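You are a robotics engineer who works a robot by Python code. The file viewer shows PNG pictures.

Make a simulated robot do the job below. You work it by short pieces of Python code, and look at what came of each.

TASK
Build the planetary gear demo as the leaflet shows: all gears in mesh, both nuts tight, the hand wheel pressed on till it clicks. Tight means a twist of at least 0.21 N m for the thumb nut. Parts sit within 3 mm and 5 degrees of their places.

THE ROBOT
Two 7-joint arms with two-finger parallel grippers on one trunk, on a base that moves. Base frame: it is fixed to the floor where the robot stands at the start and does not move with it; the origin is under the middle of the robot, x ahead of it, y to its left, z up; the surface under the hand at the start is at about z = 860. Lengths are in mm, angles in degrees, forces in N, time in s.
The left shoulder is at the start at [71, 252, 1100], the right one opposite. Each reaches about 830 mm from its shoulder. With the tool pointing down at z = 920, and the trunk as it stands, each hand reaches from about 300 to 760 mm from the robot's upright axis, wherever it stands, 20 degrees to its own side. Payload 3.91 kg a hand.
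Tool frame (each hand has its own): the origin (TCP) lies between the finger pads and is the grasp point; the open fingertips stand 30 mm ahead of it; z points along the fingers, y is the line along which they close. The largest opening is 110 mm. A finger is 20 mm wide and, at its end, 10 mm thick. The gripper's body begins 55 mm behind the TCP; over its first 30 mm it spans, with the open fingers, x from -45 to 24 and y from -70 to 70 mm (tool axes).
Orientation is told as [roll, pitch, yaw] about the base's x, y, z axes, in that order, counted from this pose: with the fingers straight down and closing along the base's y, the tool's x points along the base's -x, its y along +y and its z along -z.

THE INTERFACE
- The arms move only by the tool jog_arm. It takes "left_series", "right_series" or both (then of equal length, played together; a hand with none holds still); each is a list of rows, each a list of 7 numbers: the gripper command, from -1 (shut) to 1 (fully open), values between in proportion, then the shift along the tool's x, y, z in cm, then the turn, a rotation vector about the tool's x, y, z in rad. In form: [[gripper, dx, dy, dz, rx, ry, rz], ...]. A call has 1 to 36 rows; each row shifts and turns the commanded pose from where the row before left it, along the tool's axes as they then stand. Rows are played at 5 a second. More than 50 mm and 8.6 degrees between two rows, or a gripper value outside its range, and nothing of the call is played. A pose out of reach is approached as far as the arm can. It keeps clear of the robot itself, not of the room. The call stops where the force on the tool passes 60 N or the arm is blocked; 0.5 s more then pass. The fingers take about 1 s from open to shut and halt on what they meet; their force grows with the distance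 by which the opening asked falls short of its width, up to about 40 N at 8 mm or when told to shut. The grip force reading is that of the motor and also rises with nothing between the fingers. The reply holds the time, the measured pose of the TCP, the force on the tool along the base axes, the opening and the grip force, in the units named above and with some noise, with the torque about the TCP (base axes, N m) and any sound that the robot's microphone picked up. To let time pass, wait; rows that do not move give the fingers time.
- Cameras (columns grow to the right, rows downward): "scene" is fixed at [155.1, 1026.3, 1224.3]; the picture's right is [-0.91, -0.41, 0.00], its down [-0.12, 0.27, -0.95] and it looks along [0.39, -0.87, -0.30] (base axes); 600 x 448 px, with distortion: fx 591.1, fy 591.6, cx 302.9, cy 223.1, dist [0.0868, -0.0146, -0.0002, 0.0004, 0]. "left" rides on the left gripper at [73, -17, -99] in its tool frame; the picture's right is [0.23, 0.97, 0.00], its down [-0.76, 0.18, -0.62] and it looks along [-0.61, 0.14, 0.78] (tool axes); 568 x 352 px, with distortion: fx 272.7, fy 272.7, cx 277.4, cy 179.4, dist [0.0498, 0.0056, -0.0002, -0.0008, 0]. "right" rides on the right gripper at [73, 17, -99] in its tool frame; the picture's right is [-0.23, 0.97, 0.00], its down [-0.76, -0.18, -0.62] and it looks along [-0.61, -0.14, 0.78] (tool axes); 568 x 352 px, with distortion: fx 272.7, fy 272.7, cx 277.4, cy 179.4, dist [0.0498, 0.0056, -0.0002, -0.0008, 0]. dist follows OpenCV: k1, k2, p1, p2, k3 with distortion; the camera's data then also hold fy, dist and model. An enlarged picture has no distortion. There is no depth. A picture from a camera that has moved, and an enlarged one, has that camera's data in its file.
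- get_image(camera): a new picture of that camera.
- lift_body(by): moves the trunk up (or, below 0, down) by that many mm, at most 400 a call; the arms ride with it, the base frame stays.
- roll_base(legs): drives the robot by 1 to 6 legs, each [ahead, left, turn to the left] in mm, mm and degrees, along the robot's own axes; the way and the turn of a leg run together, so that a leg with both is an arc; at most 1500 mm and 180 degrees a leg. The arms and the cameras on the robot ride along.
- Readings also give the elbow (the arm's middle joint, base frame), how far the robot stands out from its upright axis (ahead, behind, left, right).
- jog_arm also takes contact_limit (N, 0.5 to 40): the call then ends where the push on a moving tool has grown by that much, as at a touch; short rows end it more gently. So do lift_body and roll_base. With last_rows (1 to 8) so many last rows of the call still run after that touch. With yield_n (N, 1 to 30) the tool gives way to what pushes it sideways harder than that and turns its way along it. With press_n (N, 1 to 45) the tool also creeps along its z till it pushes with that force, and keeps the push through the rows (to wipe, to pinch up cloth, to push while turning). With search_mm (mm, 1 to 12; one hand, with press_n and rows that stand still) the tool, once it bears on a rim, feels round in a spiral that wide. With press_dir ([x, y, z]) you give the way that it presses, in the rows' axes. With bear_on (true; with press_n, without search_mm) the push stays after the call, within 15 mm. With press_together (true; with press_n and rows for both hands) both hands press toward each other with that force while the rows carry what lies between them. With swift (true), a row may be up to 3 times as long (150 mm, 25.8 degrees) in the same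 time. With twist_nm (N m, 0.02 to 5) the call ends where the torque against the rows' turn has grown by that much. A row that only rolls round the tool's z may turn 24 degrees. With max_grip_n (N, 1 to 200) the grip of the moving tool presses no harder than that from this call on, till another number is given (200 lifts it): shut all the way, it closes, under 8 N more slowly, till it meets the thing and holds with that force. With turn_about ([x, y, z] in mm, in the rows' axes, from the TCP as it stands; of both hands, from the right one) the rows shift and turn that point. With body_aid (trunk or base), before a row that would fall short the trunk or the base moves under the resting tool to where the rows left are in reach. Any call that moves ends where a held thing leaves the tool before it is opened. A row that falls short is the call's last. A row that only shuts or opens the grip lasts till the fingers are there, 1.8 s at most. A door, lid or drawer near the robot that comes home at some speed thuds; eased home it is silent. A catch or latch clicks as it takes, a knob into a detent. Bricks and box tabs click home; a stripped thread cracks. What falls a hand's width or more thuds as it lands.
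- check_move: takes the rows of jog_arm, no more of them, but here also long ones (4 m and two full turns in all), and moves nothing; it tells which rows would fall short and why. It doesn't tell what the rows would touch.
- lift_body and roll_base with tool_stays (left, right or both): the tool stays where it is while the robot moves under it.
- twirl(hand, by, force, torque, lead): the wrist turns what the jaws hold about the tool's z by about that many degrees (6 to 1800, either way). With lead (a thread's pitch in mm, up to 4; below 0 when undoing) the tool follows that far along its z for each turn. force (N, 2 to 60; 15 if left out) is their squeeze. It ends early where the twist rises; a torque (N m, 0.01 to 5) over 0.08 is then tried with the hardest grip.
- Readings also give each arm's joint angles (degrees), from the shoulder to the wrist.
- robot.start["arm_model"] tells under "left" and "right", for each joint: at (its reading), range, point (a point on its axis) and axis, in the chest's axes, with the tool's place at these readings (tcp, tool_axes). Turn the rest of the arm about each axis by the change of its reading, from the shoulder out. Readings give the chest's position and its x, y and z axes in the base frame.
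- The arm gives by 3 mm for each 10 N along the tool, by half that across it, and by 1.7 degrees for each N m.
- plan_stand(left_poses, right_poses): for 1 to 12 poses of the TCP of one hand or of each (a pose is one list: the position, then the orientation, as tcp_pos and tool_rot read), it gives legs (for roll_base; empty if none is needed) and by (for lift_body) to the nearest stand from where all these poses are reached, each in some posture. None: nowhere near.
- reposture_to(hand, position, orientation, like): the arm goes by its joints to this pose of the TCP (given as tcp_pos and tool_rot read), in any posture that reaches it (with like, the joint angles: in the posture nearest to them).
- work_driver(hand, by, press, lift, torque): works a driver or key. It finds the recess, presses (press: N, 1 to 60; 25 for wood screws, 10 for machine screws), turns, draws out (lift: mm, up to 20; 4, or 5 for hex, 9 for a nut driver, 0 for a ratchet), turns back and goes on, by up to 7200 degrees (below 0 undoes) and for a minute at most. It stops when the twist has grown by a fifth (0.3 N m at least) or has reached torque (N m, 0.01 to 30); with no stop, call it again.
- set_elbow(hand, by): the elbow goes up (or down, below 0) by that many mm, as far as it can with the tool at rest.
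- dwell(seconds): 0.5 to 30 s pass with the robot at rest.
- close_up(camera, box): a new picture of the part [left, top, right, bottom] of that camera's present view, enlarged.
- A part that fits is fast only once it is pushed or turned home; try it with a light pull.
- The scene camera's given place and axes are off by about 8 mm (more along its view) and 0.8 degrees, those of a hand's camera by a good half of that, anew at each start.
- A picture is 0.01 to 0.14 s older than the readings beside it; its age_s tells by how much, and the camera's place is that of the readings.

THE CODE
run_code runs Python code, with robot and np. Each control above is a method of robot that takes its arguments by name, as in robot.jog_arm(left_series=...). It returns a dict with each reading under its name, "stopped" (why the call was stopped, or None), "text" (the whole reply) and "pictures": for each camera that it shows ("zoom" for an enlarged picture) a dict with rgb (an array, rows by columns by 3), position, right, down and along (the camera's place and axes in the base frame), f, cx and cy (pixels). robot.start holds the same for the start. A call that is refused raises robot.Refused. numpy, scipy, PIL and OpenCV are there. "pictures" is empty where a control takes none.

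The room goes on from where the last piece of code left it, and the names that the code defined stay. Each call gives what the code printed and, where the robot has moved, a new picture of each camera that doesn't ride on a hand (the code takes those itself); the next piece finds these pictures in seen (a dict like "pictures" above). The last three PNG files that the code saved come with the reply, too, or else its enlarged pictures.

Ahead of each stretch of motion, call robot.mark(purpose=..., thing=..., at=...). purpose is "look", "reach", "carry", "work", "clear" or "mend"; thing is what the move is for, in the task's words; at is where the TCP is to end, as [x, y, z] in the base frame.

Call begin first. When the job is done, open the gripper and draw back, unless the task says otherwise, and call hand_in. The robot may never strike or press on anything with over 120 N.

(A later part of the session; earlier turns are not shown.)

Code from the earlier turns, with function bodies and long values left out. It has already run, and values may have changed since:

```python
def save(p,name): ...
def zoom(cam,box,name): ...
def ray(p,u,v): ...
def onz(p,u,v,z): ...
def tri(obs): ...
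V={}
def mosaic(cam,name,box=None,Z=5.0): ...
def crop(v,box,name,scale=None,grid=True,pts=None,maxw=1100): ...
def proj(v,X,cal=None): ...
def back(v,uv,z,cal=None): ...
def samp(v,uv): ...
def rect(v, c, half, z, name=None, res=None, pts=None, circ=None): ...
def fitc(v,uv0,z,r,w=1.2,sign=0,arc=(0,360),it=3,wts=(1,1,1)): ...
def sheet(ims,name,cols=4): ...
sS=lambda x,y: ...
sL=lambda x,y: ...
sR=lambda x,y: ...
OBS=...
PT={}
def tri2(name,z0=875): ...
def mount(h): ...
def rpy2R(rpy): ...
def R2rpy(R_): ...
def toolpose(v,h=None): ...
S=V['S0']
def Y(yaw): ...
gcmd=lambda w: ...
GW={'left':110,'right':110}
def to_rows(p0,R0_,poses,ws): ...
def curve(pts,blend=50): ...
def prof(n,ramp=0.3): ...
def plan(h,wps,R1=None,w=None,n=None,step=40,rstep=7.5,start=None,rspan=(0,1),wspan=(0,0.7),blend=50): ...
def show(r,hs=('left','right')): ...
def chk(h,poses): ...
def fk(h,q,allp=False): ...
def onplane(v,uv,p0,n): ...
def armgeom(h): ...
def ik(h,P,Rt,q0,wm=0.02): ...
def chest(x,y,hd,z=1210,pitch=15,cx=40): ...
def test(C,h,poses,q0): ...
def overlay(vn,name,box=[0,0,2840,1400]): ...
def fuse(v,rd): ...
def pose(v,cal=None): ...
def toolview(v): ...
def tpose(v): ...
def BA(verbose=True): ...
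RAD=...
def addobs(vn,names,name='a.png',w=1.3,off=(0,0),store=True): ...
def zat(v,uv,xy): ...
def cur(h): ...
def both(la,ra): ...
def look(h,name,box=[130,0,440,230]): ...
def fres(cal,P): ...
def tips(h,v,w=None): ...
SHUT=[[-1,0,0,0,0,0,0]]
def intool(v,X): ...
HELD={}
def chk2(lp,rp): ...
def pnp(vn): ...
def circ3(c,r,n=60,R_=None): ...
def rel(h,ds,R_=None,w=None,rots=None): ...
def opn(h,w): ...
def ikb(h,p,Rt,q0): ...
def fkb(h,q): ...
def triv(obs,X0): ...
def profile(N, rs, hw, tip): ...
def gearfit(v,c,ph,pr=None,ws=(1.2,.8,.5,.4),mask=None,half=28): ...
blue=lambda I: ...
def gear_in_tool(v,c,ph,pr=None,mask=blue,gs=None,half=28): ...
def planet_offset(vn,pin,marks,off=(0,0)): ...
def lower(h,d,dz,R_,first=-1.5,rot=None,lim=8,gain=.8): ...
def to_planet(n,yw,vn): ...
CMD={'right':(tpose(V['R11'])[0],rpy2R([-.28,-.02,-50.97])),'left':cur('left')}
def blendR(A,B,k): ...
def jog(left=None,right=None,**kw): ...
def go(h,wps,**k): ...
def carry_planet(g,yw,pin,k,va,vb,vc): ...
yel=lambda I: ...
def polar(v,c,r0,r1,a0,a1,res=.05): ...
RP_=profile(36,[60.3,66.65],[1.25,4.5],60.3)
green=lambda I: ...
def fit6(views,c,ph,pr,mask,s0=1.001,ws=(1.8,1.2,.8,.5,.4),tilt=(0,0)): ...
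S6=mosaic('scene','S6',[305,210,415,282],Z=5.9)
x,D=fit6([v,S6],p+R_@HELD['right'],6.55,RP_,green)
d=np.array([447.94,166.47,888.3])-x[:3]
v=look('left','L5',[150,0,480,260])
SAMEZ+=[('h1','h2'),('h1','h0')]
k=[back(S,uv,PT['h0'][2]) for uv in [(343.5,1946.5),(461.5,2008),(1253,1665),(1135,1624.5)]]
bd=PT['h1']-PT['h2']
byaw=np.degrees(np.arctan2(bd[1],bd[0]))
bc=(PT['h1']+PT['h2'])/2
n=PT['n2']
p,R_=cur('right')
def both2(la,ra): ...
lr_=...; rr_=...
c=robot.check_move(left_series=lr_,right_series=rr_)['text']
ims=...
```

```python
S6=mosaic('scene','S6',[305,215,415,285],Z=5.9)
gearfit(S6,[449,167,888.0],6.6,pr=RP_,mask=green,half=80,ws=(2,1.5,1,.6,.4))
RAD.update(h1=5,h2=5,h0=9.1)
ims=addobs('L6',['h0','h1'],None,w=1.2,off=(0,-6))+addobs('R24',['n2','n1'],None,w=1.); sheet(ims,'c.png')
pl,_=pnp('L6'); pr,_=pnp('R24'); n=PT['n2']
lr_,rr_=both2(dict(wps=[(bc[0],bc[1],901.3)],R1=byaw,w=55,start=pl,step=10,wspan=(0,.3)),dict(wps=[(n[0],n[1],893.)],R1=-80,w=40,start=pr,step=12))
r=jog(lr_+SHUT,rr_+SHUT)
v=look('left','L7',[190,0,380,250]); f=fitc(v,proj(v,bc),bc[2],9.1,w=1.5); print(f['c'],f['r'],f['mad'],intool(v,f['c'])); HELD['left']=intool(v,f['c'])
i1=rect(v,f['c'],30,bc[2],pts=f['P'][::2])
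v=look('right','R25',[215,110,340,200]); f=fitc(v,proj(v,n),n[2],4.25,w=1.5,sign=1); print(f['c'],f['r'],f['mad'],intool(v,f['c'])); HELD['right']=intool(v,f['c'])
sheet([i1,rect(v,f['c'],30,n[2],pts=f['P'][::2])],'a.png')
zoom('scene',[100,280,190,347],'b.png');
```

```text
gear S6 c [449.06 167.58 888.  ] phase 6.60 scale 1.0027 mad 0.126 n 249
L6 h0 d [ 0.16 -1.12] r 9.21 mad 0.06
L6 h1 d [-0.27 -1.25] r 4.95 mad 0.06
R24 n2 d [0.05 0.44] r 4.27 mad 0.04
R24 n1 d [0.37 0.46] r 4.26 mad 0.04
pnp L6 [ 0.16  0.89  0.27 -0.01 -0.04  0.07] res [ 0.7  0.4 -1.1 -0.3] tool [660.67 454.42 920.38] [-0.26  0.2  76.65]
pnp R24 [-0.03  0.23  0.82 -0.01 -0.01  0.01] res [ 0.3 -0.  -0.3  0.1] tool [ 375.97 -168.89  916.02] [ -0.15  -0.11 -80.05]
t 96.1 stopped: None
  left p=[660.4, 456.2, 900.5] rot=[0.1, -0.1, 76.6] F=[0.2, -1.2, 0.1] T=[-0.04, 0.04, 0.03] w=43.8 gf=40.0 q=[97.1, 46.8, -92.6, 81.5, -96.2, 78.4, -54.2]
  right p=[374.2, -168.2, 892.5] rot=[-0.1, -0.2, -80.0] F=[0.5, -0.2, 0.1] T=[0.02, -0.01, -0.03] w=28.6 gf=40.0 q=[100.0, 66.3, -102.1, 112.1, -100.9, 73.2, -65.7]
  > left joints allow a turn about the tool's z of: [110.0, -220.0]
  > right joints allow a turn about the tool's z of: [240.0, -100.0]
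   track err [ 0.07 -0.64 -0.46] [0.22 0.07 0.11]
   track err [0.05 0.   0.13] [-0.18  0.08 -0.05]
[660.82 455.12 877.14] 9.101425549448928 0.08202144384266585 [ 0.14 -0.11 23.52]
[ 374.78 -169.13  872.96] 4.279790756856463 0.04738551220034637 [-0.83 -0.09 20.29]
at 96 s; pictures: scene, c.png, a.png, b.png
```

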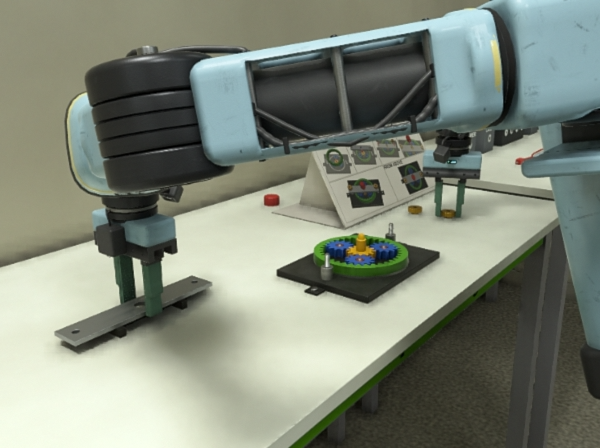

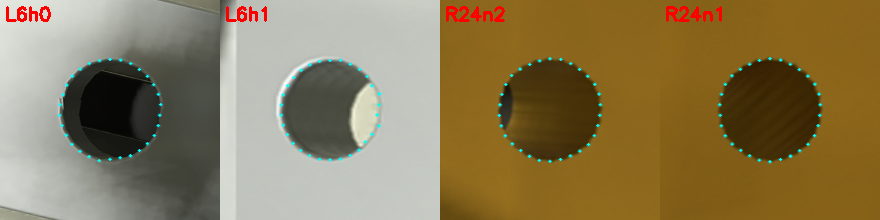

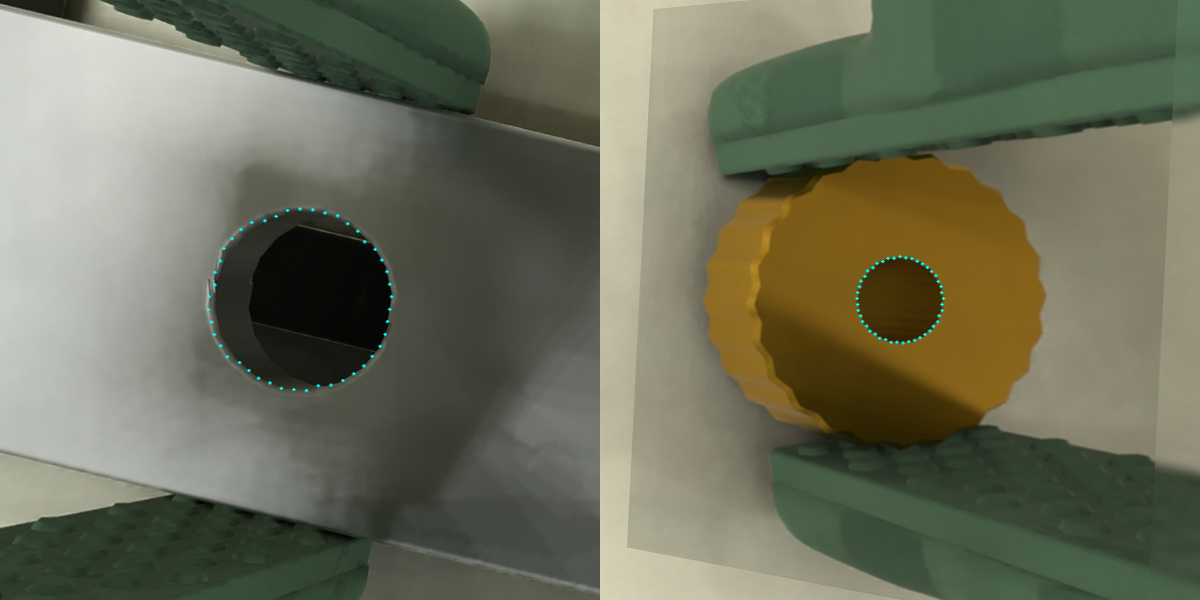

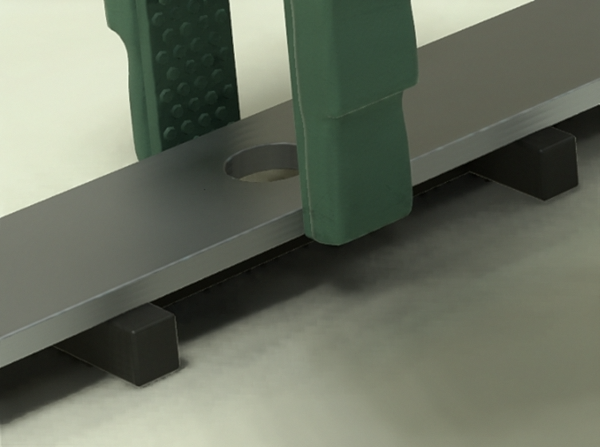

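```python
sd=PT['s1']-PT['s2']; syaw=np.degrees(np.arctan2(sd[1],sd[0])); sc=(PT['s1']+PT['s2'])/2
tgt=np.array([sc[0],sc[1],926.])-Y(syaw)@HELD['left']; print(tgt,syaw)
rows=go('left',[(bc[0],bc[1],968),(tgt[0],tgt[1],970),tgt],R1=syaw,step=32,blend=28)
c=robot.check_move(left_series=rows)['text']; print(c)
if c.startswith('every'):
    robot.mark(purpose='carry',thing='bar',at=[tgt[0],tgt[1],919.5])
    r=jog(left=rows)
    v=look('left','L8',[100,0,460,250]); S7=mosaic('scene','S7',[300,195,420,285],Z=5.9)
    p,R_=tpose(v); print(p,R2rpy(R_)); b=p+R_@HELD['left']
    crop(v,[500,0,2300,1250],'a.png',maxw=1100,pts=[proj(v,PT[n]) for n in ['p1','p2','p3']])
    hs=[b+R_@[s*95,0,0] for s in (-1,0,1)]
    crop(S7,[1830,1200,2420,1580],'b.png',pts=proj(S7,np.r_[circ3(hs[0],5,20),circ3(hs[1],9.1,30),circ3(hs[2],5,20)]))
```

```text
[448.08 166.83 949.52] 76.60981520894161
every row is in reach
t 100.0 stopped: None
  left p=[446.3, 167.2, 949.2] rot=[-0.2, 0.1, 76.7] F=[0.1, -0.3, -1.6] T=[0.01, 0.02, -0.02] w=43.8 gf=40.2 q=[100.5, 13.4, -92.9, 101.1, -98.7, 86.8, -1.5]
  > left joints allow a turn about the tool's z of: [170.0, -180.0]
   track err [-1.13 -0.35  0.01] [-0.13 -0.15  0.09]
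[446.95 166.48 949.53] [-0.18  0.09 76.69]
at 100 s; pictures: scene, a.png, b.png
```

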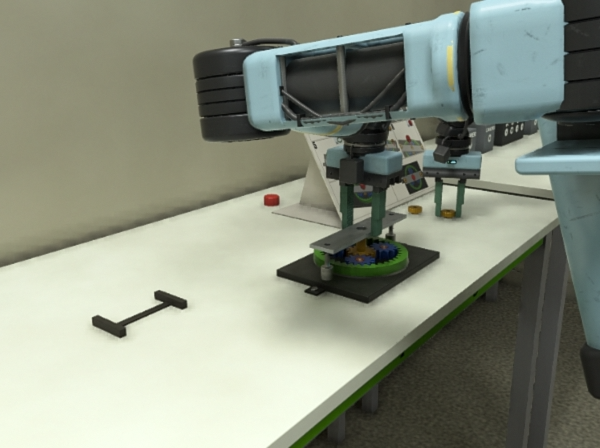

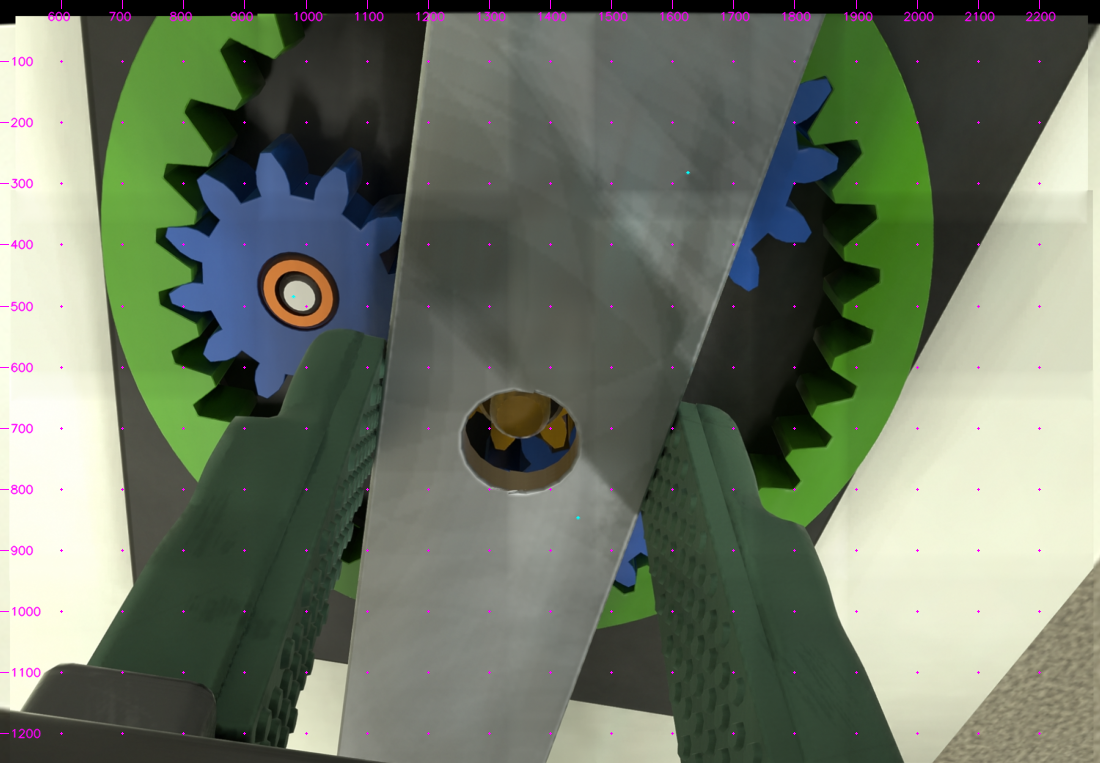

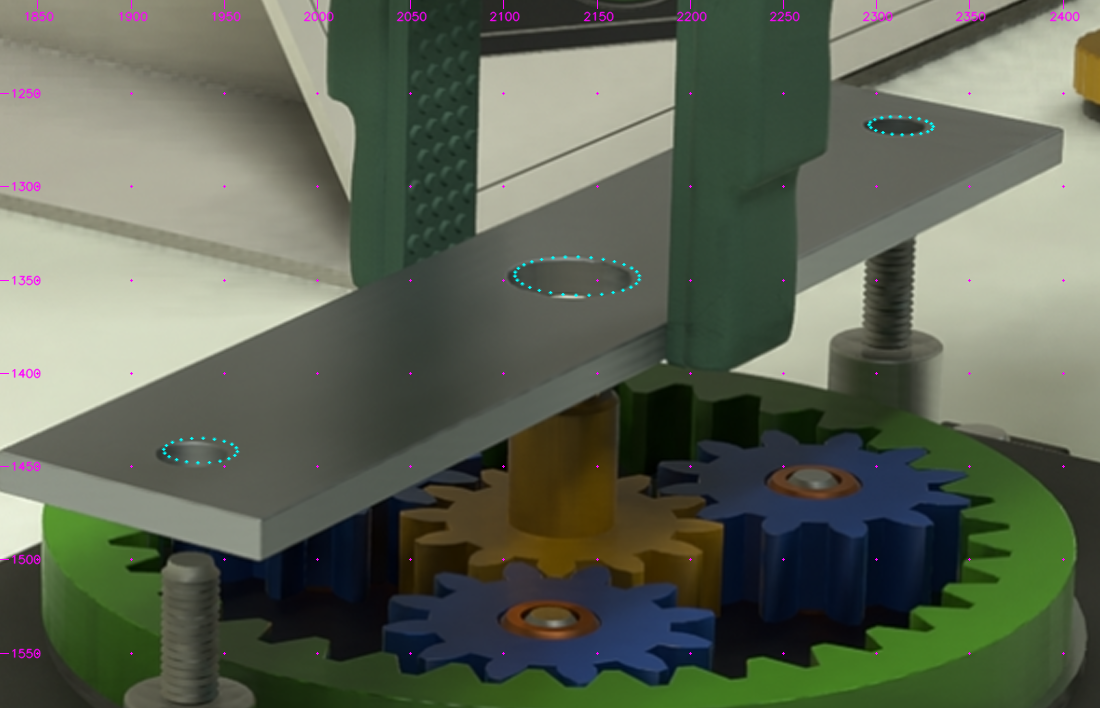

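```python
addobs('L8',['p2'],None,w=.8,off=(9,-2)); p,R_=pnp('L8'); b=p+R_@HELD['left']; d=sc-b; print(d)
r=lower('left',d,895.7-b[2],R_,first=-3,lim=6)
zoom('scene',[300,205,420,295],'b.png'); print(cur('left')[0])
```

```text
L8 p2 d [-1.11 -0.13] r 2.81 mad 0.02
pnp L8 [-0.93  0.16 -0.15 -0.   -0.03 -0.01] res [-0.1  0. ] tool [447.93 166.51 949.75] [-0.21  0.08 76.68]
[  0.07   0.37 -16.13]
t 102.3 stopped: None
  left p=[448.8, 168.1, 921.3] rot=[-0.2, -0.1, 76.7] F=[-0.1, 0.6, 1.3] T=[-0.18, 0.11, -0.08] w=43.8 gf=39.9 q=[98.8, 13.0, -95.8, 99.7, -100.8, 83.9, -1.9]
  > left joints allow a turn about the tool's z of: [170.0, -190.0]
   track err [1.56 0.94 1.69] [ 0.15 -0.16  0.09]
[449.05 167.94 920.68]
at 102 s; pictures: scene, b.png
```

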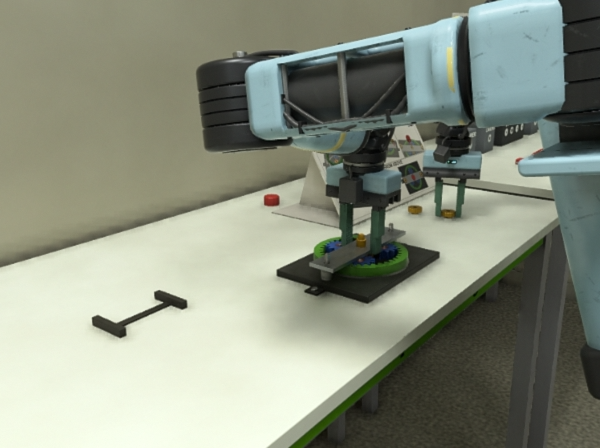

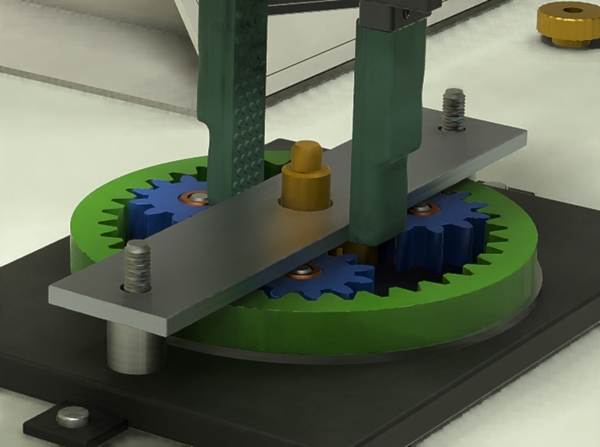

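```python
p,R_=cur('left'); n=CMD['right'][0]
robot.mark(purpose='clear',thing='bar',at=[630,450,1000])
r=jog(left=opn('left',51))
t=PT['s2']; yw=-73; tgt=np.array([t[0],t[1],t[2]+14+4])-Y(yw)@HELD['right']; print(tgt)
lr_=go('left',[(p[0],p[1],985),(630,450,1000)],R1=76.5,blend=32,step=42)
rr_=go('right',[(n[0],n[1],968),(tgt[0],tgt[1],970),tgt],R1=yw,blend=30,step=36)
print(len(lr_),len(rr_)); k=5
rr_=[[-1,0,0,0,0,0,0]]*k+rr_; lr_=lr_+[[lr_[-1][0],0,0,0,0,0,0]]*(len(rr_)-len(lr_))
c=robot.check_move(left_series=lr_,right_series=rr_)['text']; print(c)
if c.startswith('every'):
    robot.mark(purpose='carry',thing='thumb nut',at=tgt.tolist())
    r=jog(lr_,rr_)
    v=look('right','R26',[100,0,460,250]); S7=mosaic('scene','S7',[300,195,420,285],Z=5.9)
    p,R_=tpose(v); print(p,R2rpy(R_)); b=p+R_@HELD['right']
    crop(v,[500,0,2300,1250],'a.png',maxw=1100,pts=[proj(v,PT[n]) for n in ['p1','p2','p3','s2']])
    crop(S7,[1830,1200,2420,1660],'b.png',pts=proj(S7,np.r_[circ3(b,4.25,20),circ3(b-[0,0,14],8,30)]))
```

```text
t 102.8 stopped: None
  left p=[447.8, 168.0, 919.9] rot=[-0.2, -0.2, 76.7] F=[0.7, 0.2, 0.0] T=[-0.01, -0.02, -0.02] w=50.7 gf=0.0 q=[98.8, 13.0, -95.9, 99.6, -100.9, 83.9, -1.9]
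  > left_mean force: [0.02, 0.08, 0.65]
  > right_mean force: [-0.12, -0.2, 0.67]
  > left joints allow a turn about the tool's z of: [170.0, -190.0]
   track err [ 0.21  0.39 -0.62] [ 0.15 -0.14  0.05]
[425.98  74.97 948.39]
12 12
every row is in reach
t 106.7 stopped: None
  left p=[629.7, 449.4, 1001.3] rot=[-0.1, 0.0, 76.6] F=[0.6, 0.5, 0.2] T=[0.01, 0.01, 0.05] w=50.7 gf=0.0 q=[105.5, 51.9, -89.0, 93.8, -91.8, 88.8, -47.8]
  right p=[425.8, 74.4, 950.3] rot=[-0.2, 0.1, -72.9] F=[-0.8, -0.2, -0.8] T=[0.02, -0.04, -0.01] w=28.6 gf=39.4 q=[105.0, 31.1, -98.4, 112.8, -96.3, 81.8, -38.4]
  > left joints allow a turn about the tool's z of: [120.0, -220.0]
  > right joints allow a turn about the tool's z of: [210.0, -130.0]
   track err [ 0.17 -0.75  1.02] [ 0.   -0.09  0.14]
   track err [-0.58 -0.89  1.18] [0.03 0.24 0.07]
[425.4   74.08 949.57] [ -0.22   0.1  -72.93]
at 107 s; pictures: scene, a.png, b.png
```

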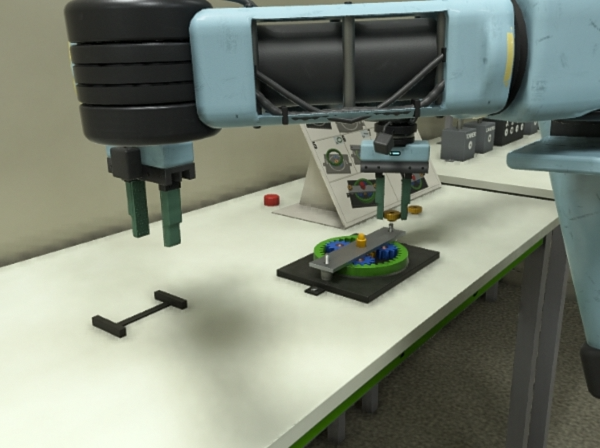

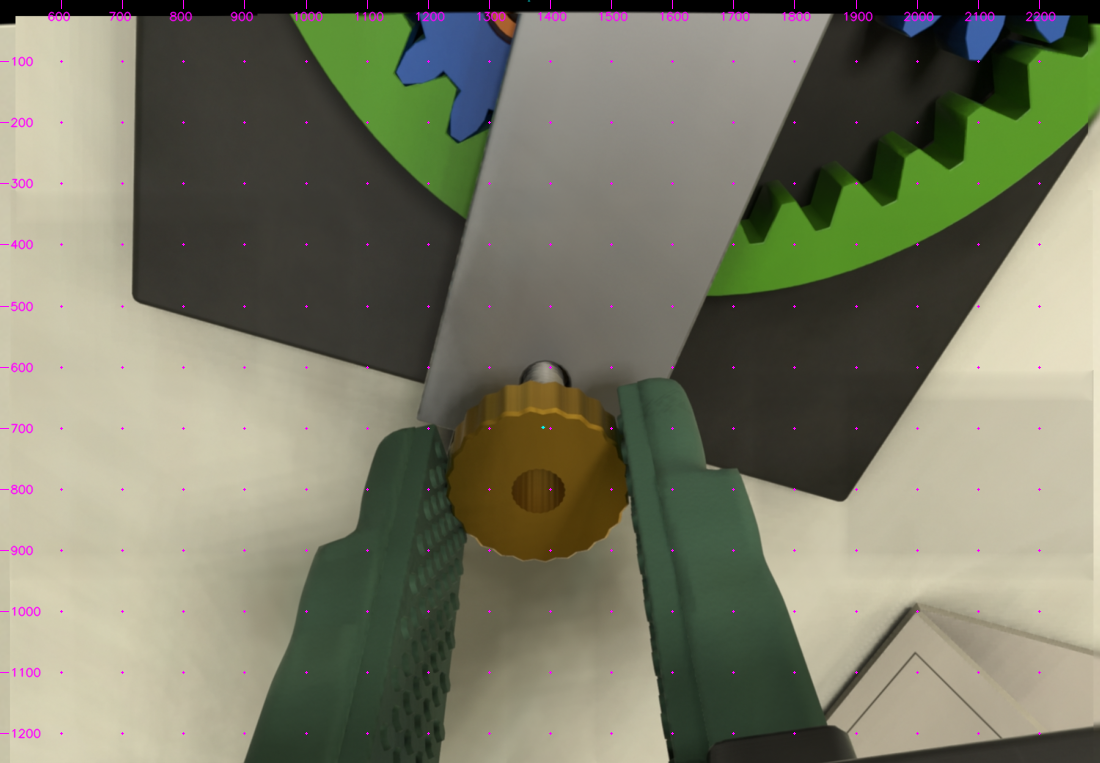

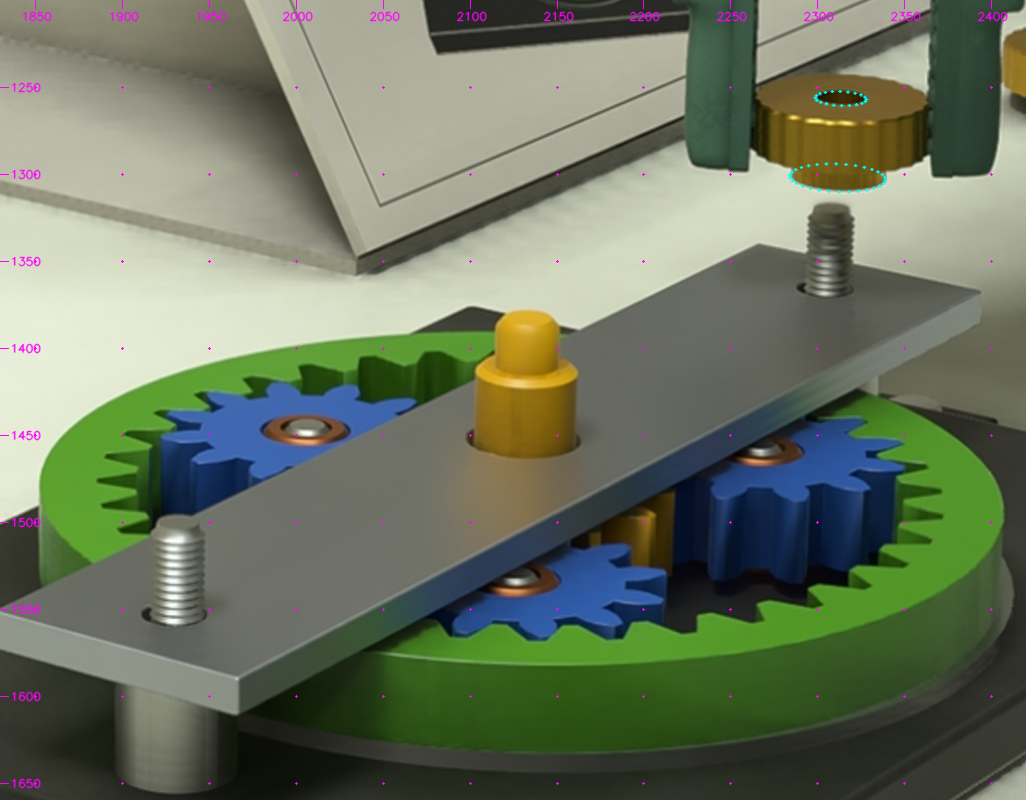

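```python
ga=gearfit(V['L8'],[449.06,167.58,888.0],6.6,pr=RP_,mask=green,half=80)
gb=gearfit(V['R26'],ga['c'],6.6,pr=RP_,mask=green,half=80)
f=fitc(v,proj(v,b),b[2],4.25,sign=1); g=fitc(S7,proj(S7,b),b[2],4.25,sign=1)
X,res=triv([(v,f['uv']),(S7,g['uv'])],b); print(b,X,res,intool(v,X),PT['s2'])
print('bar top',zat(S7,(1929.5,1553.5),PT['s1']),zat(S7,(2304.5,1366),PT['s2']),'shaft top',zat(S7,(2133,1382),PT['pc']),'hub top',zat(S7,(2132.5,1412),PT['pc']))
rect(v,PT['s2'],12,896.1,'c.png',circ=[(*PT['s2'][:2],4)])
d=PT['s2']-X
if np.linalg.norm(d[:2])<1.8:
    r=jog(right=rel('right',[(.7*d[0],.7*d[1],-2.5)]+[(0,0,-1.5)]*5,R_),contact_limit=3)
    zoom('scene',[350,195,440,262],'b.png'); print(cur('right')[0])
```

```text
gear L8 c [449.23 167.49 888.  ] phase 6.53 scale 1.0046 mad 0.087 n 129
gear R26 c [449.45 168.12 888.  ] phase 6.43 scale 1.0073 mad 0.082 n 62
[425.47  73.28 929.28] [425.44  73.4  929.48] [-0.17  0.05 -0.53  0.08] [-0.7  -0.09 20.09] [426.13  74.16 910.1 ]
bar top 895.4306909665047 895.5160643643259 shaft top 916.048630181207 hub top 907.3555131965718
t 108.1 stopped: None
  right p=[427.1, 75.3, 939.6] rot=[-0.2, 0.1, -72.9] F=[-0.3, 0.4, 0.1] T=[-0.01, 0.01, -0.01] w=28.6 gf=40.4 q=[104.0, 30.7, -99.0, 112.1, -97.4, 81.1, -38.4]
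  > right joints allow a turn about the tool's z of: [210.0, -130.0]
   track err [ 0.08 -0.3   0.32] [0.04 0.21 0.04]
[426.29  74.75 939.31]
at 108 s; pictures: scene, c.png, b.png
```

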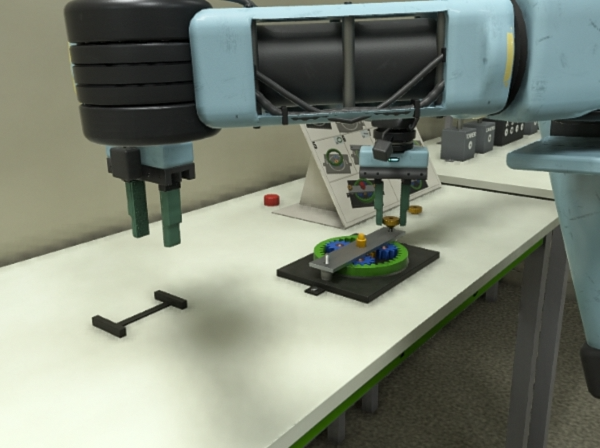

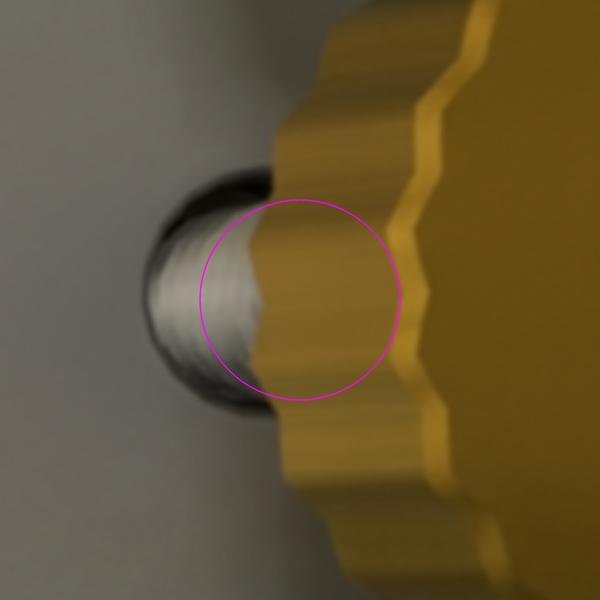

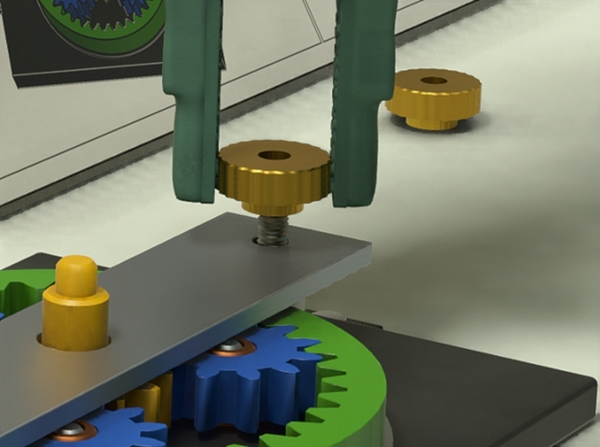

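```python
r=jog(right=rel('right',[(0,0,-1.3)]*7),contact_limit=3)
zoom('scene',[350,195,440,262],'b.png'); print(cur('right')[0])
```

```text
t 109.8 stopped: stopped in row 6 (right hand): the force on the tool changed by as much as was asked; the commanded pose now lies on the row's line, as far along as the tool got
  right p=[426.8, 74.5, 937.3] rot=[-0.2, 0.0, -73.0] F=[0.3, -1.0, -0.4] T=[0.0, -0.01, 0.03] w=28.6 gf=40.3 q=[103.6, 30.7, -99.2, 112.1, -98.0, 80.8, -38.4]
  > right joints allow a turn about the tool's z of: [210.0, -130.0]
  > stopped in row 6 (right hand): the force on the tool changed by as much as was asked; the commanded pose now lies on the row's line, as far along as the tool got
[426.55  74.6  935.51]
at 110 s; pictures: scene, b.png
```

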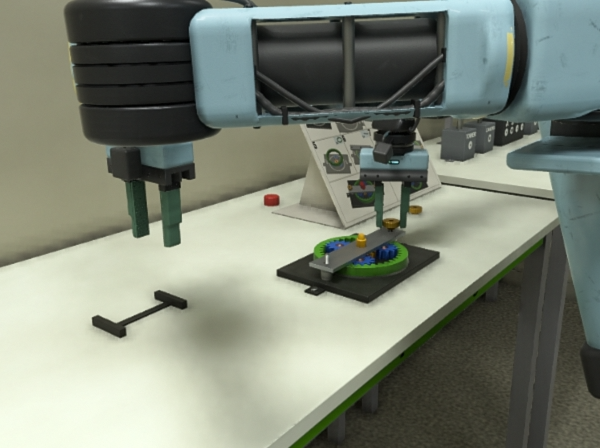

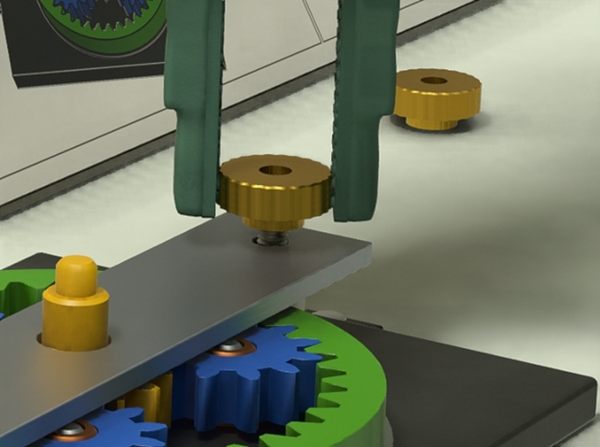

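```python
def nutz(s,z0,box):
    Sx=mosaic('scene','Sx',box,Z=5.9); best=None
    for z in np.arange(z0-2,z0+2.1,.5):
        g=fitc(Sx,proj(Sx,np.r_[PT[s][:2],z]),z,4.2,sign=1,w=1.5)
        if 3.8<g['r']<4.6 and (best is None or g['mad']<best['mad']): best=g
    u=proj(Sx,np.r_[PT[s][:2],903]); crop(Sx,[u[0]-110,u[1]-90,u[0]+110,u[1]+80],'b.png',scale=4.,pts=None if best is None else best['pix'][::5])
    if best is not None: print('nut top z',zat(Sx,best['uv'],PT[s]),best['r'],best['mad'])
    return Sx
B2=[345,195,445,270]
nutz('s2',915.3,B2)
robot.mark(purpose='work',thing='thumb nut',at=[426.3,74.5,930])
r=robot.twirl(hand='right',by=720,force=15,torque=0.32,lead=1.25); show(r,['right'])
nutz('s2',913,B2);
```

```text
nut top z 915.0134998225469 4.188210102381835 0.09020878238847585
t 138.0 stopped: None
  right p=[427.3, 75.3, 931.6] rot=[0.5, 0.0, 106.5] F=[-0.4, 0.4, -0.5] T=[0.03, -0.01, -0.03] w=45.4 gf=0.1 q=[74.8, 27.3, -66.1, 111.7, -115.4, 106.6, 134.2]
  > left_mean force: [0.06, -0.03, 0.12]
  > right_mean force: [-0.2, -0.12, 0.11]
  > fingers rolled: 720.0
  > strokes: 5
nut top z 912.5217541557568 4.200488073491732 0.09299232075963504
at 138 s; pictures: scene, b.png
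```

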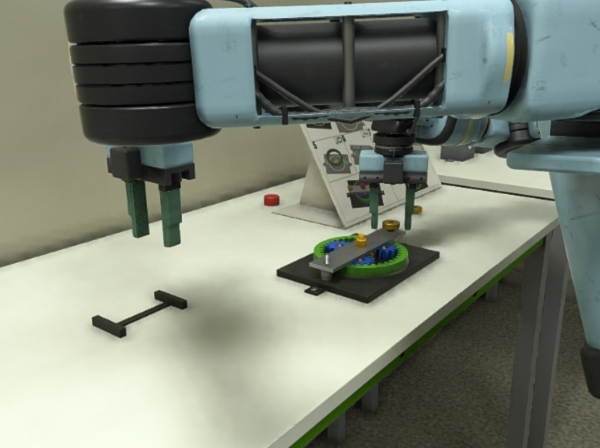

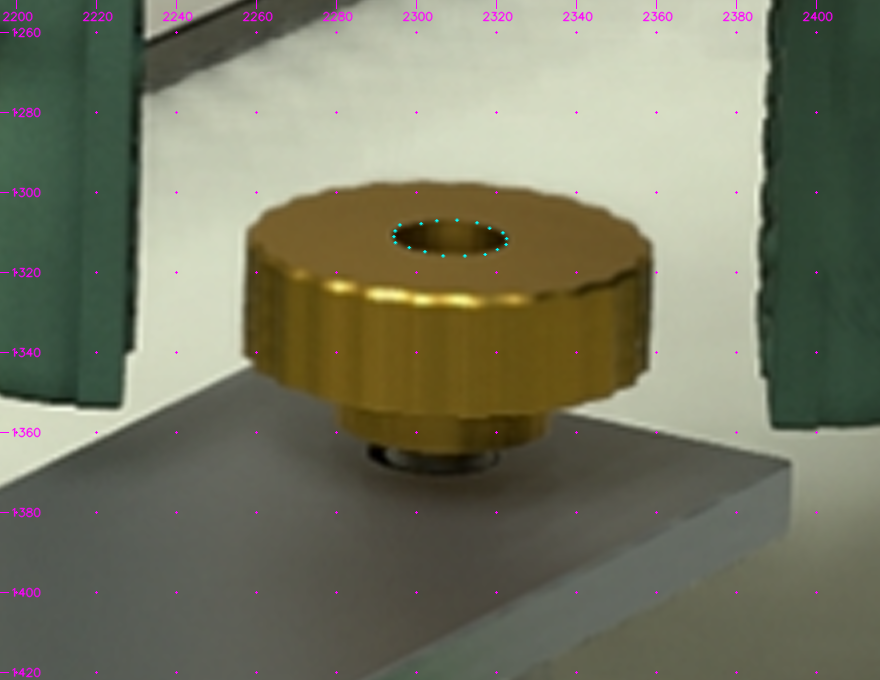

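```python
print(r['right_elbow'],cur('right')[0])
r=robot.twirl(hand='right',by=1080,force=15,torque=0.32,lead=1.25); show(r,['right']); print(r['right_elbow'],cur('right')[0])
nutz('s2',910,B2);
```

```text
[259.1, -174.3, 1049.4] [426.98  74.37 931.53]
t 190.6 stopped: the twist at the wrist rose to the torque asked for
  right p=[426.5, 73.2, 932.0] rot=[-0.1, -0.2, -81.5] F=[0.3, -0.9, 0.1] T=[-0.01, -0.01, -0.02] w=45.1 gf=0.1 q=[87.3, 30.7, -81.0, 111.8, -107.3, 95.1, -33.2]
  > left_mean force: [0.18, -0.07, -0.24]
  > right_mean force: [0.04, 0.18, -0.47]
  > fingers rolled: 784.0
  > strokes: 8
  > stopped: the twist at the wrist rose to the torque asked for
[273.3, -193.5, 1104.7] [426.2   73.93 931.92]
nut top z 910.0051403877032 4.270477822777349 0.1484313540442428
at 191 s; pictures: scene, b.png
```

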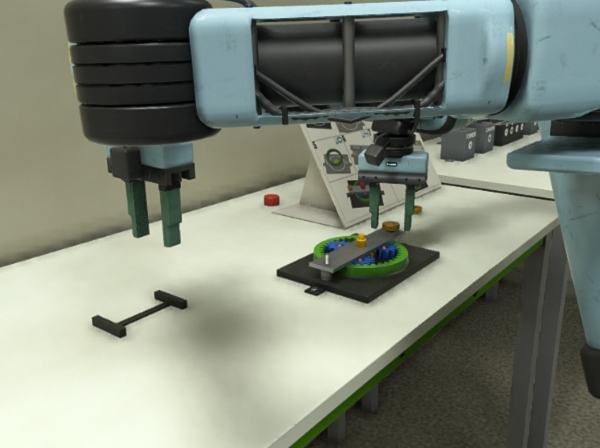

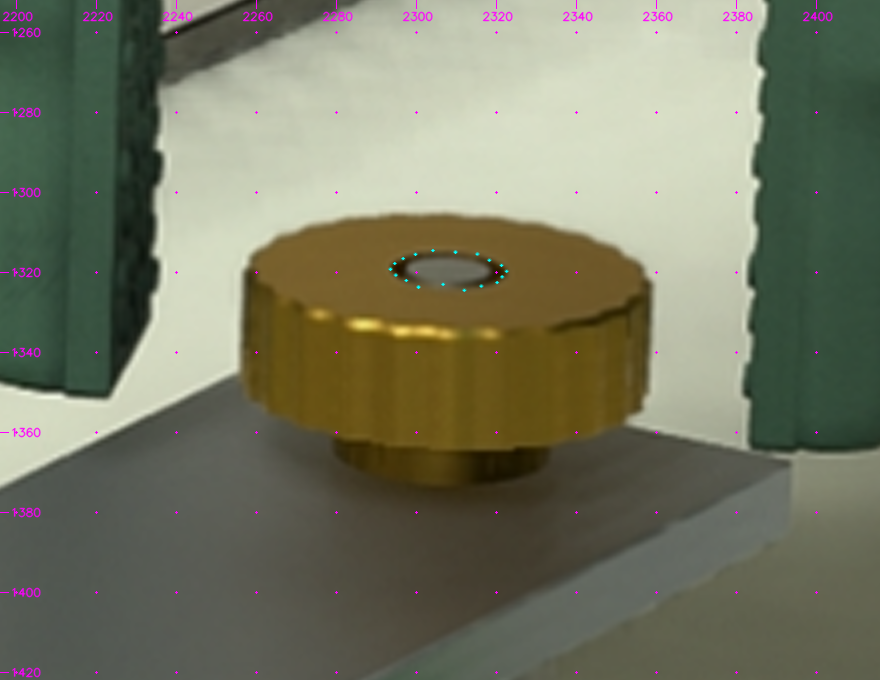

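```python
CMD['right']=cur('right'); GW['right']=45.1; p=CMD['right'][0]; n=PT['n1']; yw=-100
rows=go('right',[(p[0],p[1],966),(n[0],n[1],958),(n[0],n[1],916)],R1=yw,w=44,blend=25,rspan=(.1,.8),step=38)
c=robot.check_move(right_series=rows)['text']; print(c)
if c.startswith('every'):
    robot.mark(purpose='reach',thing='thumb nut',at=[n[0],n[1],893])
    r=jog(right=rows,max_grip_n=200)
    v=look('right','R27',[200,50,400,200]); addobs('R27',['n1'],'c.png',w=1.8); pr,_=pnp('R27')
    crop(v,[1000,250,2300,1000],'a.png',scale=.6)
```

```text
every row is in reach
t 193.2 stopped: None
  right p=[446.1, -170.3, 912.8] rot=[0.0, -0.1, -100.0] F=[0.1, -0.4, 0.7] T=[-0.02, 0.03, 0.02] w=45.1 gf=0.0 q=[83.5, 56.0, -74.3, 98.2, -104.3, 87.0, -53.0]
  > right joints allow a turn about the tool's z of: [230.0, -120.0]
   track err [ 1.45 -0.22 -2.64] [-0.17  0.05  0.04]
R27 n1 d [0.15 0.89] r 4.24 mad 0.03
pnp R27 [ 0.2   0.69  0.09 -0.02  0.01  0.  ] res [0.  0.1] tool [ 445.61 -171.11  913.75] [ -0.02  -0.2  -99.95]
at 193 s; pictures: scene, c.png, a.png
```

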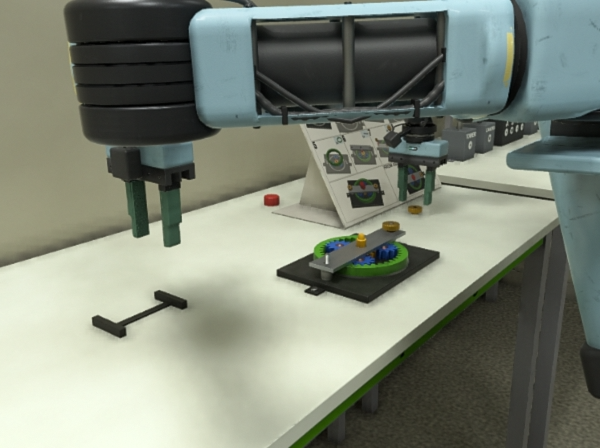

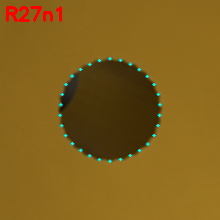

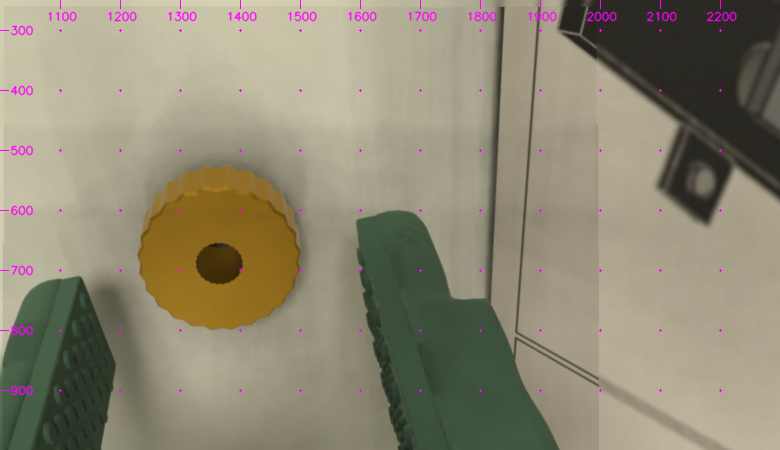

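```python
CMD['right']=(pr,CMD['right'][1])
r=jog(right=go('right',[(n[0]+.2,n[1],893.2)],R1=yw,w=40,step=12)+SHUT)
v=look('right','R28',[215,110,340,200]); f=fitc(v,proj(v,n),n[2],4.25,w=1.5,sign=1); print(f['c'],f['r'],f['mad'],intool(v,f['c'])); HELD['right']=intool(v,f['c'])
t=PT['s1']; tgt=np.array([t[0],t[1],t[2]+14+4])-Y(yw)@HELD['right']; print(tgt)
rows=go('right',[(n[0],n[1],972),(tgt[0],tgt[1],972),tgt],R1=yw,blend=30,step=40)
c=robot.check_move(right_series=rows)['text']; print(c)
if c.startswith('every') and f['mad']<.08 and 27<r['right_width']<31:
    robot.mark(purpose='carry',thing='thumb nut',at=[tgt[0],tgt[1],935.5])
    r=jog(right=rows); print(r['right_elbow'])
    v=look('right','R29',[100,0,460,250]); S7=mosaic('scene','S7',[290,205,410,295],Z=5.9)
    p,R_=tpose(v); print(p,R2rpy(R_)); b=p+R_@HELD['right']
    crop(v,[500,0,2300,1250],'a.png',maxw=1100,pts=[proj(v,PT[n]) for n in ['p1','p2','p3','s1']])
    crop(S7,[1730,1300,2420,1700],'b.png',pts=proj(S7,np.r_[circ3(b,4.25,20),circ3(b-[0,0,14],8,30)]))
    f=fitc(v,proj(v,b),b[2],4.25,sign=1); g=fitc(S7,proj(S7,b),b[2],4.25,sign=1)
    X,res=triv([(v,f['uv']),(S7,g['uv'])],b); print(b,X,res,intool(v,X),PT['s1'],g['r'],g['mad'])
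```

```text
t 194.4 stopped: None
  right p=[443.2, -170.2, 893.0] rot=[0.0, -0.1, -100.0] F=[0.2, -0.4, 0.3] T=[0.01, 0.0, -0.02] w=28.3 gf=40.0 q=[81.6, 55.6, -75.0, 97.3, -105.8, 84.8, -53.1]
  > right joints allow a turn about the tool's z of: [230.0, -120.0]
   track err [-1.33 -0.19 -0.09] [-0.2   0.07 -0.05]
[ 443.12 -170.01  872.97] 4.257849087112752 0.04751510305083517 [ 0.47 -0.03 20.14]
[470.12 258.71 948.25]
every row is in reach
t 198.3 stopped: None
  right p=[467.9, 260.2, 948.7] rot=[-0.2, 0.1, -99.9] F=[-0.1, 0.9, -0.9] T=[-0.04, 0.01, 0.02] w=28.2 gf=39.6 q=[91.0, -1.3, -82.6, 87.1, -107.6, 96.5, -7.4]
  > right joints allow a turn about the tool's z of: [190.0, -160.0]
   track err [-2.02  1.2   0.21] [0.1  0.19 0.04]
[348.3, -24.2, 1114.4]
[468.1  259.9  948.46] [ -0.21   0.07 -99.96]
[468.08 260.41 928.32] [467.8  261.11 928.89] [ 0.28 -0.49  1.26 -0.75] [ 1.11 -0.43 19.57] [470.18 259.17 910.11] 4.198268932293185 0.06016996945232256
at 198 s; pictures: scene, a.png, b.png
```

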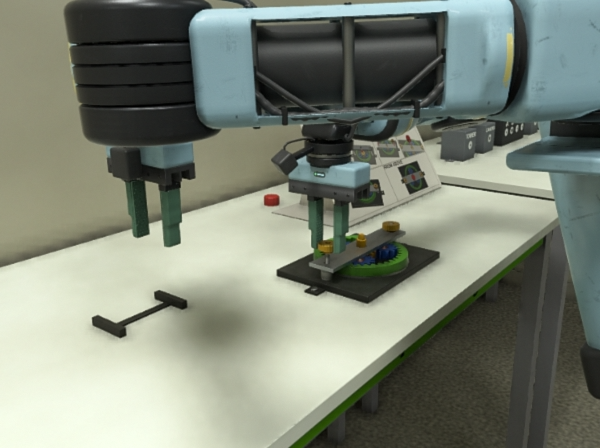

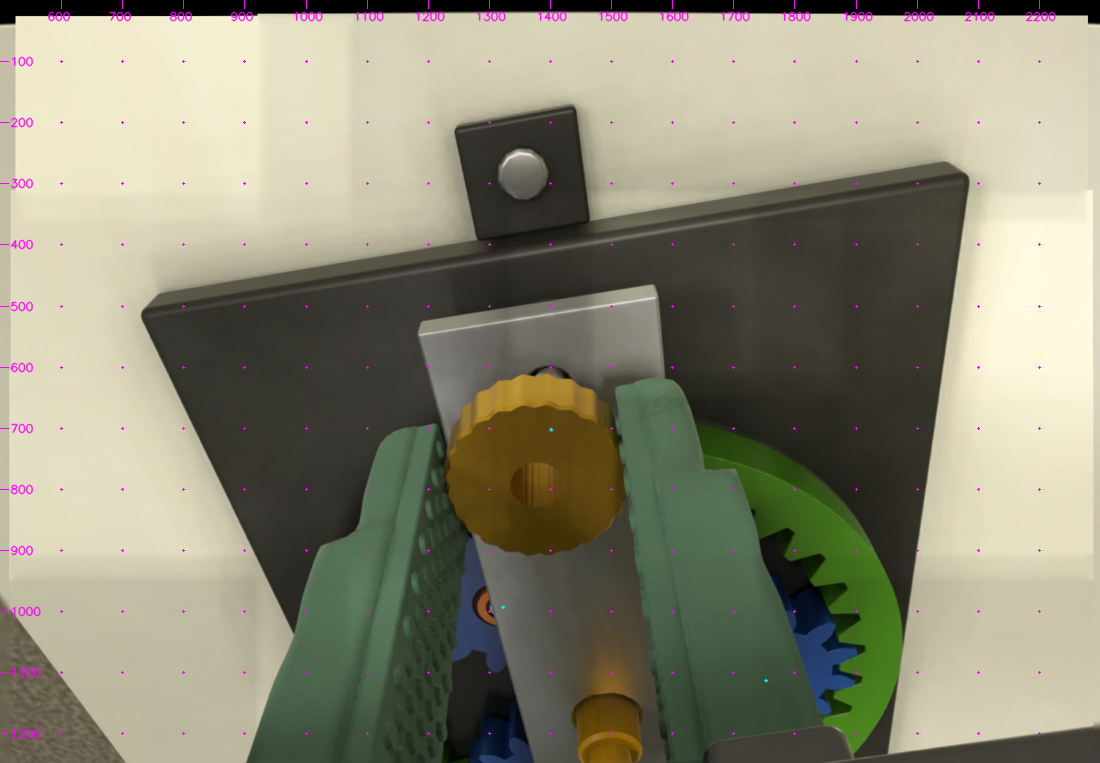

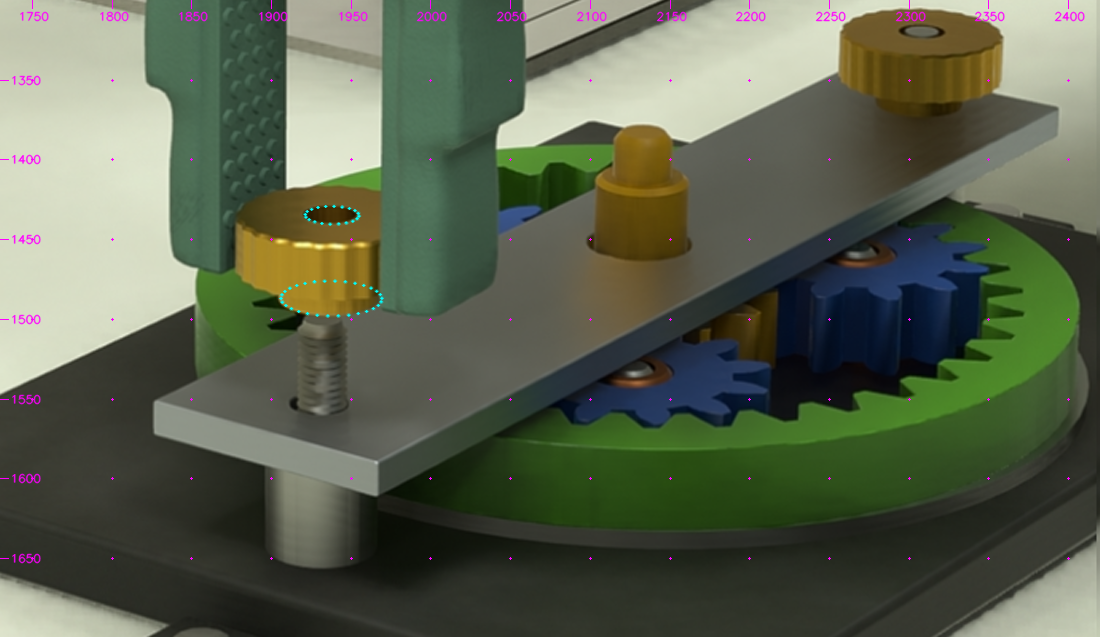

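```python
r=jog(right=rel('right',[(1.95,-1.45,-1.5),(0,0,-2),(0,0,-2.5),(0,0,-2.5),(0,0,-2.5)]+[(0,0,-1.3)]*5,R_),contact_limit=3)
print(cur('right')[0]); B1=[290,225,390,300]; nutz('s1',915,B1);
```

```text
t 200.7 stopped: stopped in row 10 (right hand): the force on the tool changed by as much as was asked; the commanded pose now lies on the row's line, as far along as the tool got
  right p=[471.1, 259.0, 935.6] rot=[-0.2, 0.1, -99.9] F=[0.2, 0.6, -0.4] T=[-0.02, 0.01, 0.04] w=28.2 gf=40.2 q=[90.1, -1.2, -83.6, 86.2, -108.5, 95.2, -8.2]
  > right joints allow a turn about the tool's z of: [190.0, -160.0]
  > stopped in row 10 (right hand): the force on the tool changed by as much as was asked; the commanded pose now lies on the row's line, as far along as the tool got
[470.3  258.87 935.79]
nut top z 915.0242691241474 4.24236476874532 0.06453527266737913
at 201 s; pictures: scene, b.png
```

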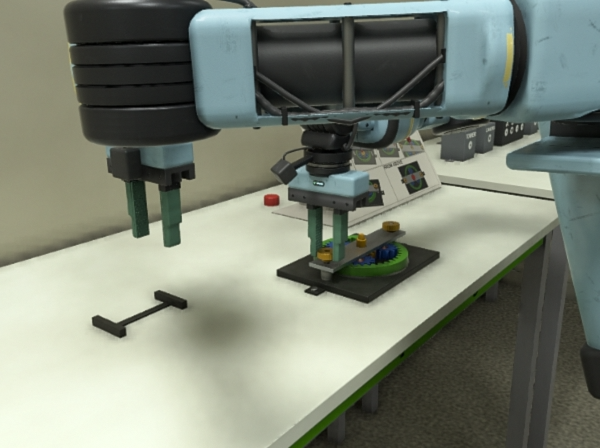

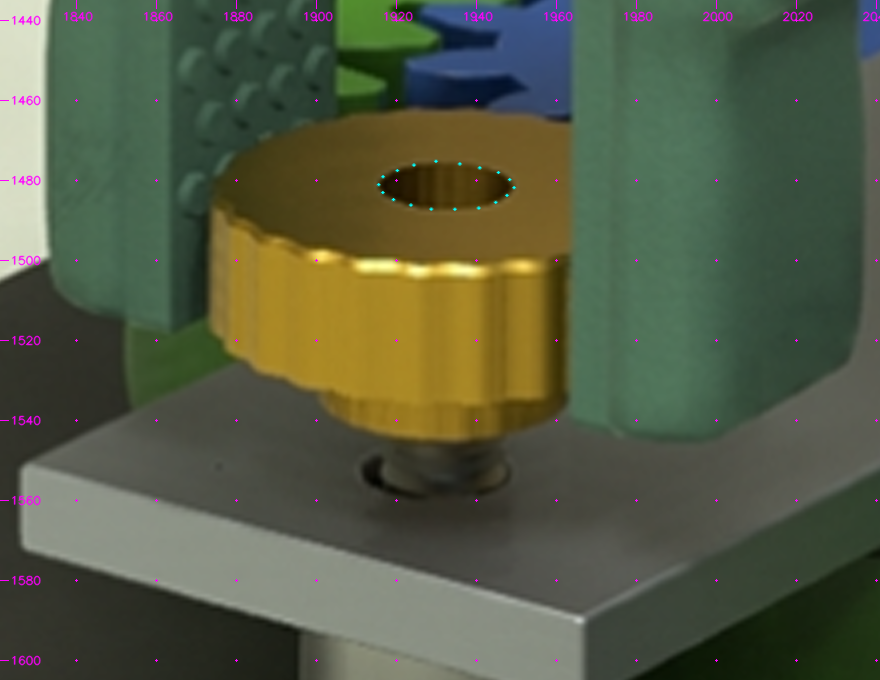

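```python
robot.mark(purpose='work',thing='thumb nut',at=[470.2,259,930.5])
r=robot.twirl(hand='right',by=1800,force=15,torque=0.32,lead=1.25); show(r,['right']); print(r['right_elbow'],cur('right')[0],r['chest position'],r['stands out'],r['robot x, y, heading'])
nutz('s1',910,B1);
```

```text
t 260.3 stopped: None
  right p=[469.7, 260.4, 931.2] rot=[-0.7, -0.4, 89.6] F=[-0.2, 0.6, 0.3] T=[0.03, 0.0, 0.0] w=44.6 gf=0.1 q=[86.6, -1.3, -80.6, 86.9, -113.0, 97.4, 161.4]
  > left_mean force: [0.43, 0.01, 0.21]
  > right_mean force: [-0.17, 0.36, 0.1]
  > fingers rolled: 1430.0
  > strokes: 9
[340.9, -20.8, 1091.0] [469.92 259.65 930.57] [72.9, 263.8, 1214.6] [574.0, 280.0, 564.0, 308.0] [52.2, 266.5, -13.5]
nut top z 910.0163270501159 4.231863225550391 0.06437591877312299
at 260 s; pictures: scene, b.png
```

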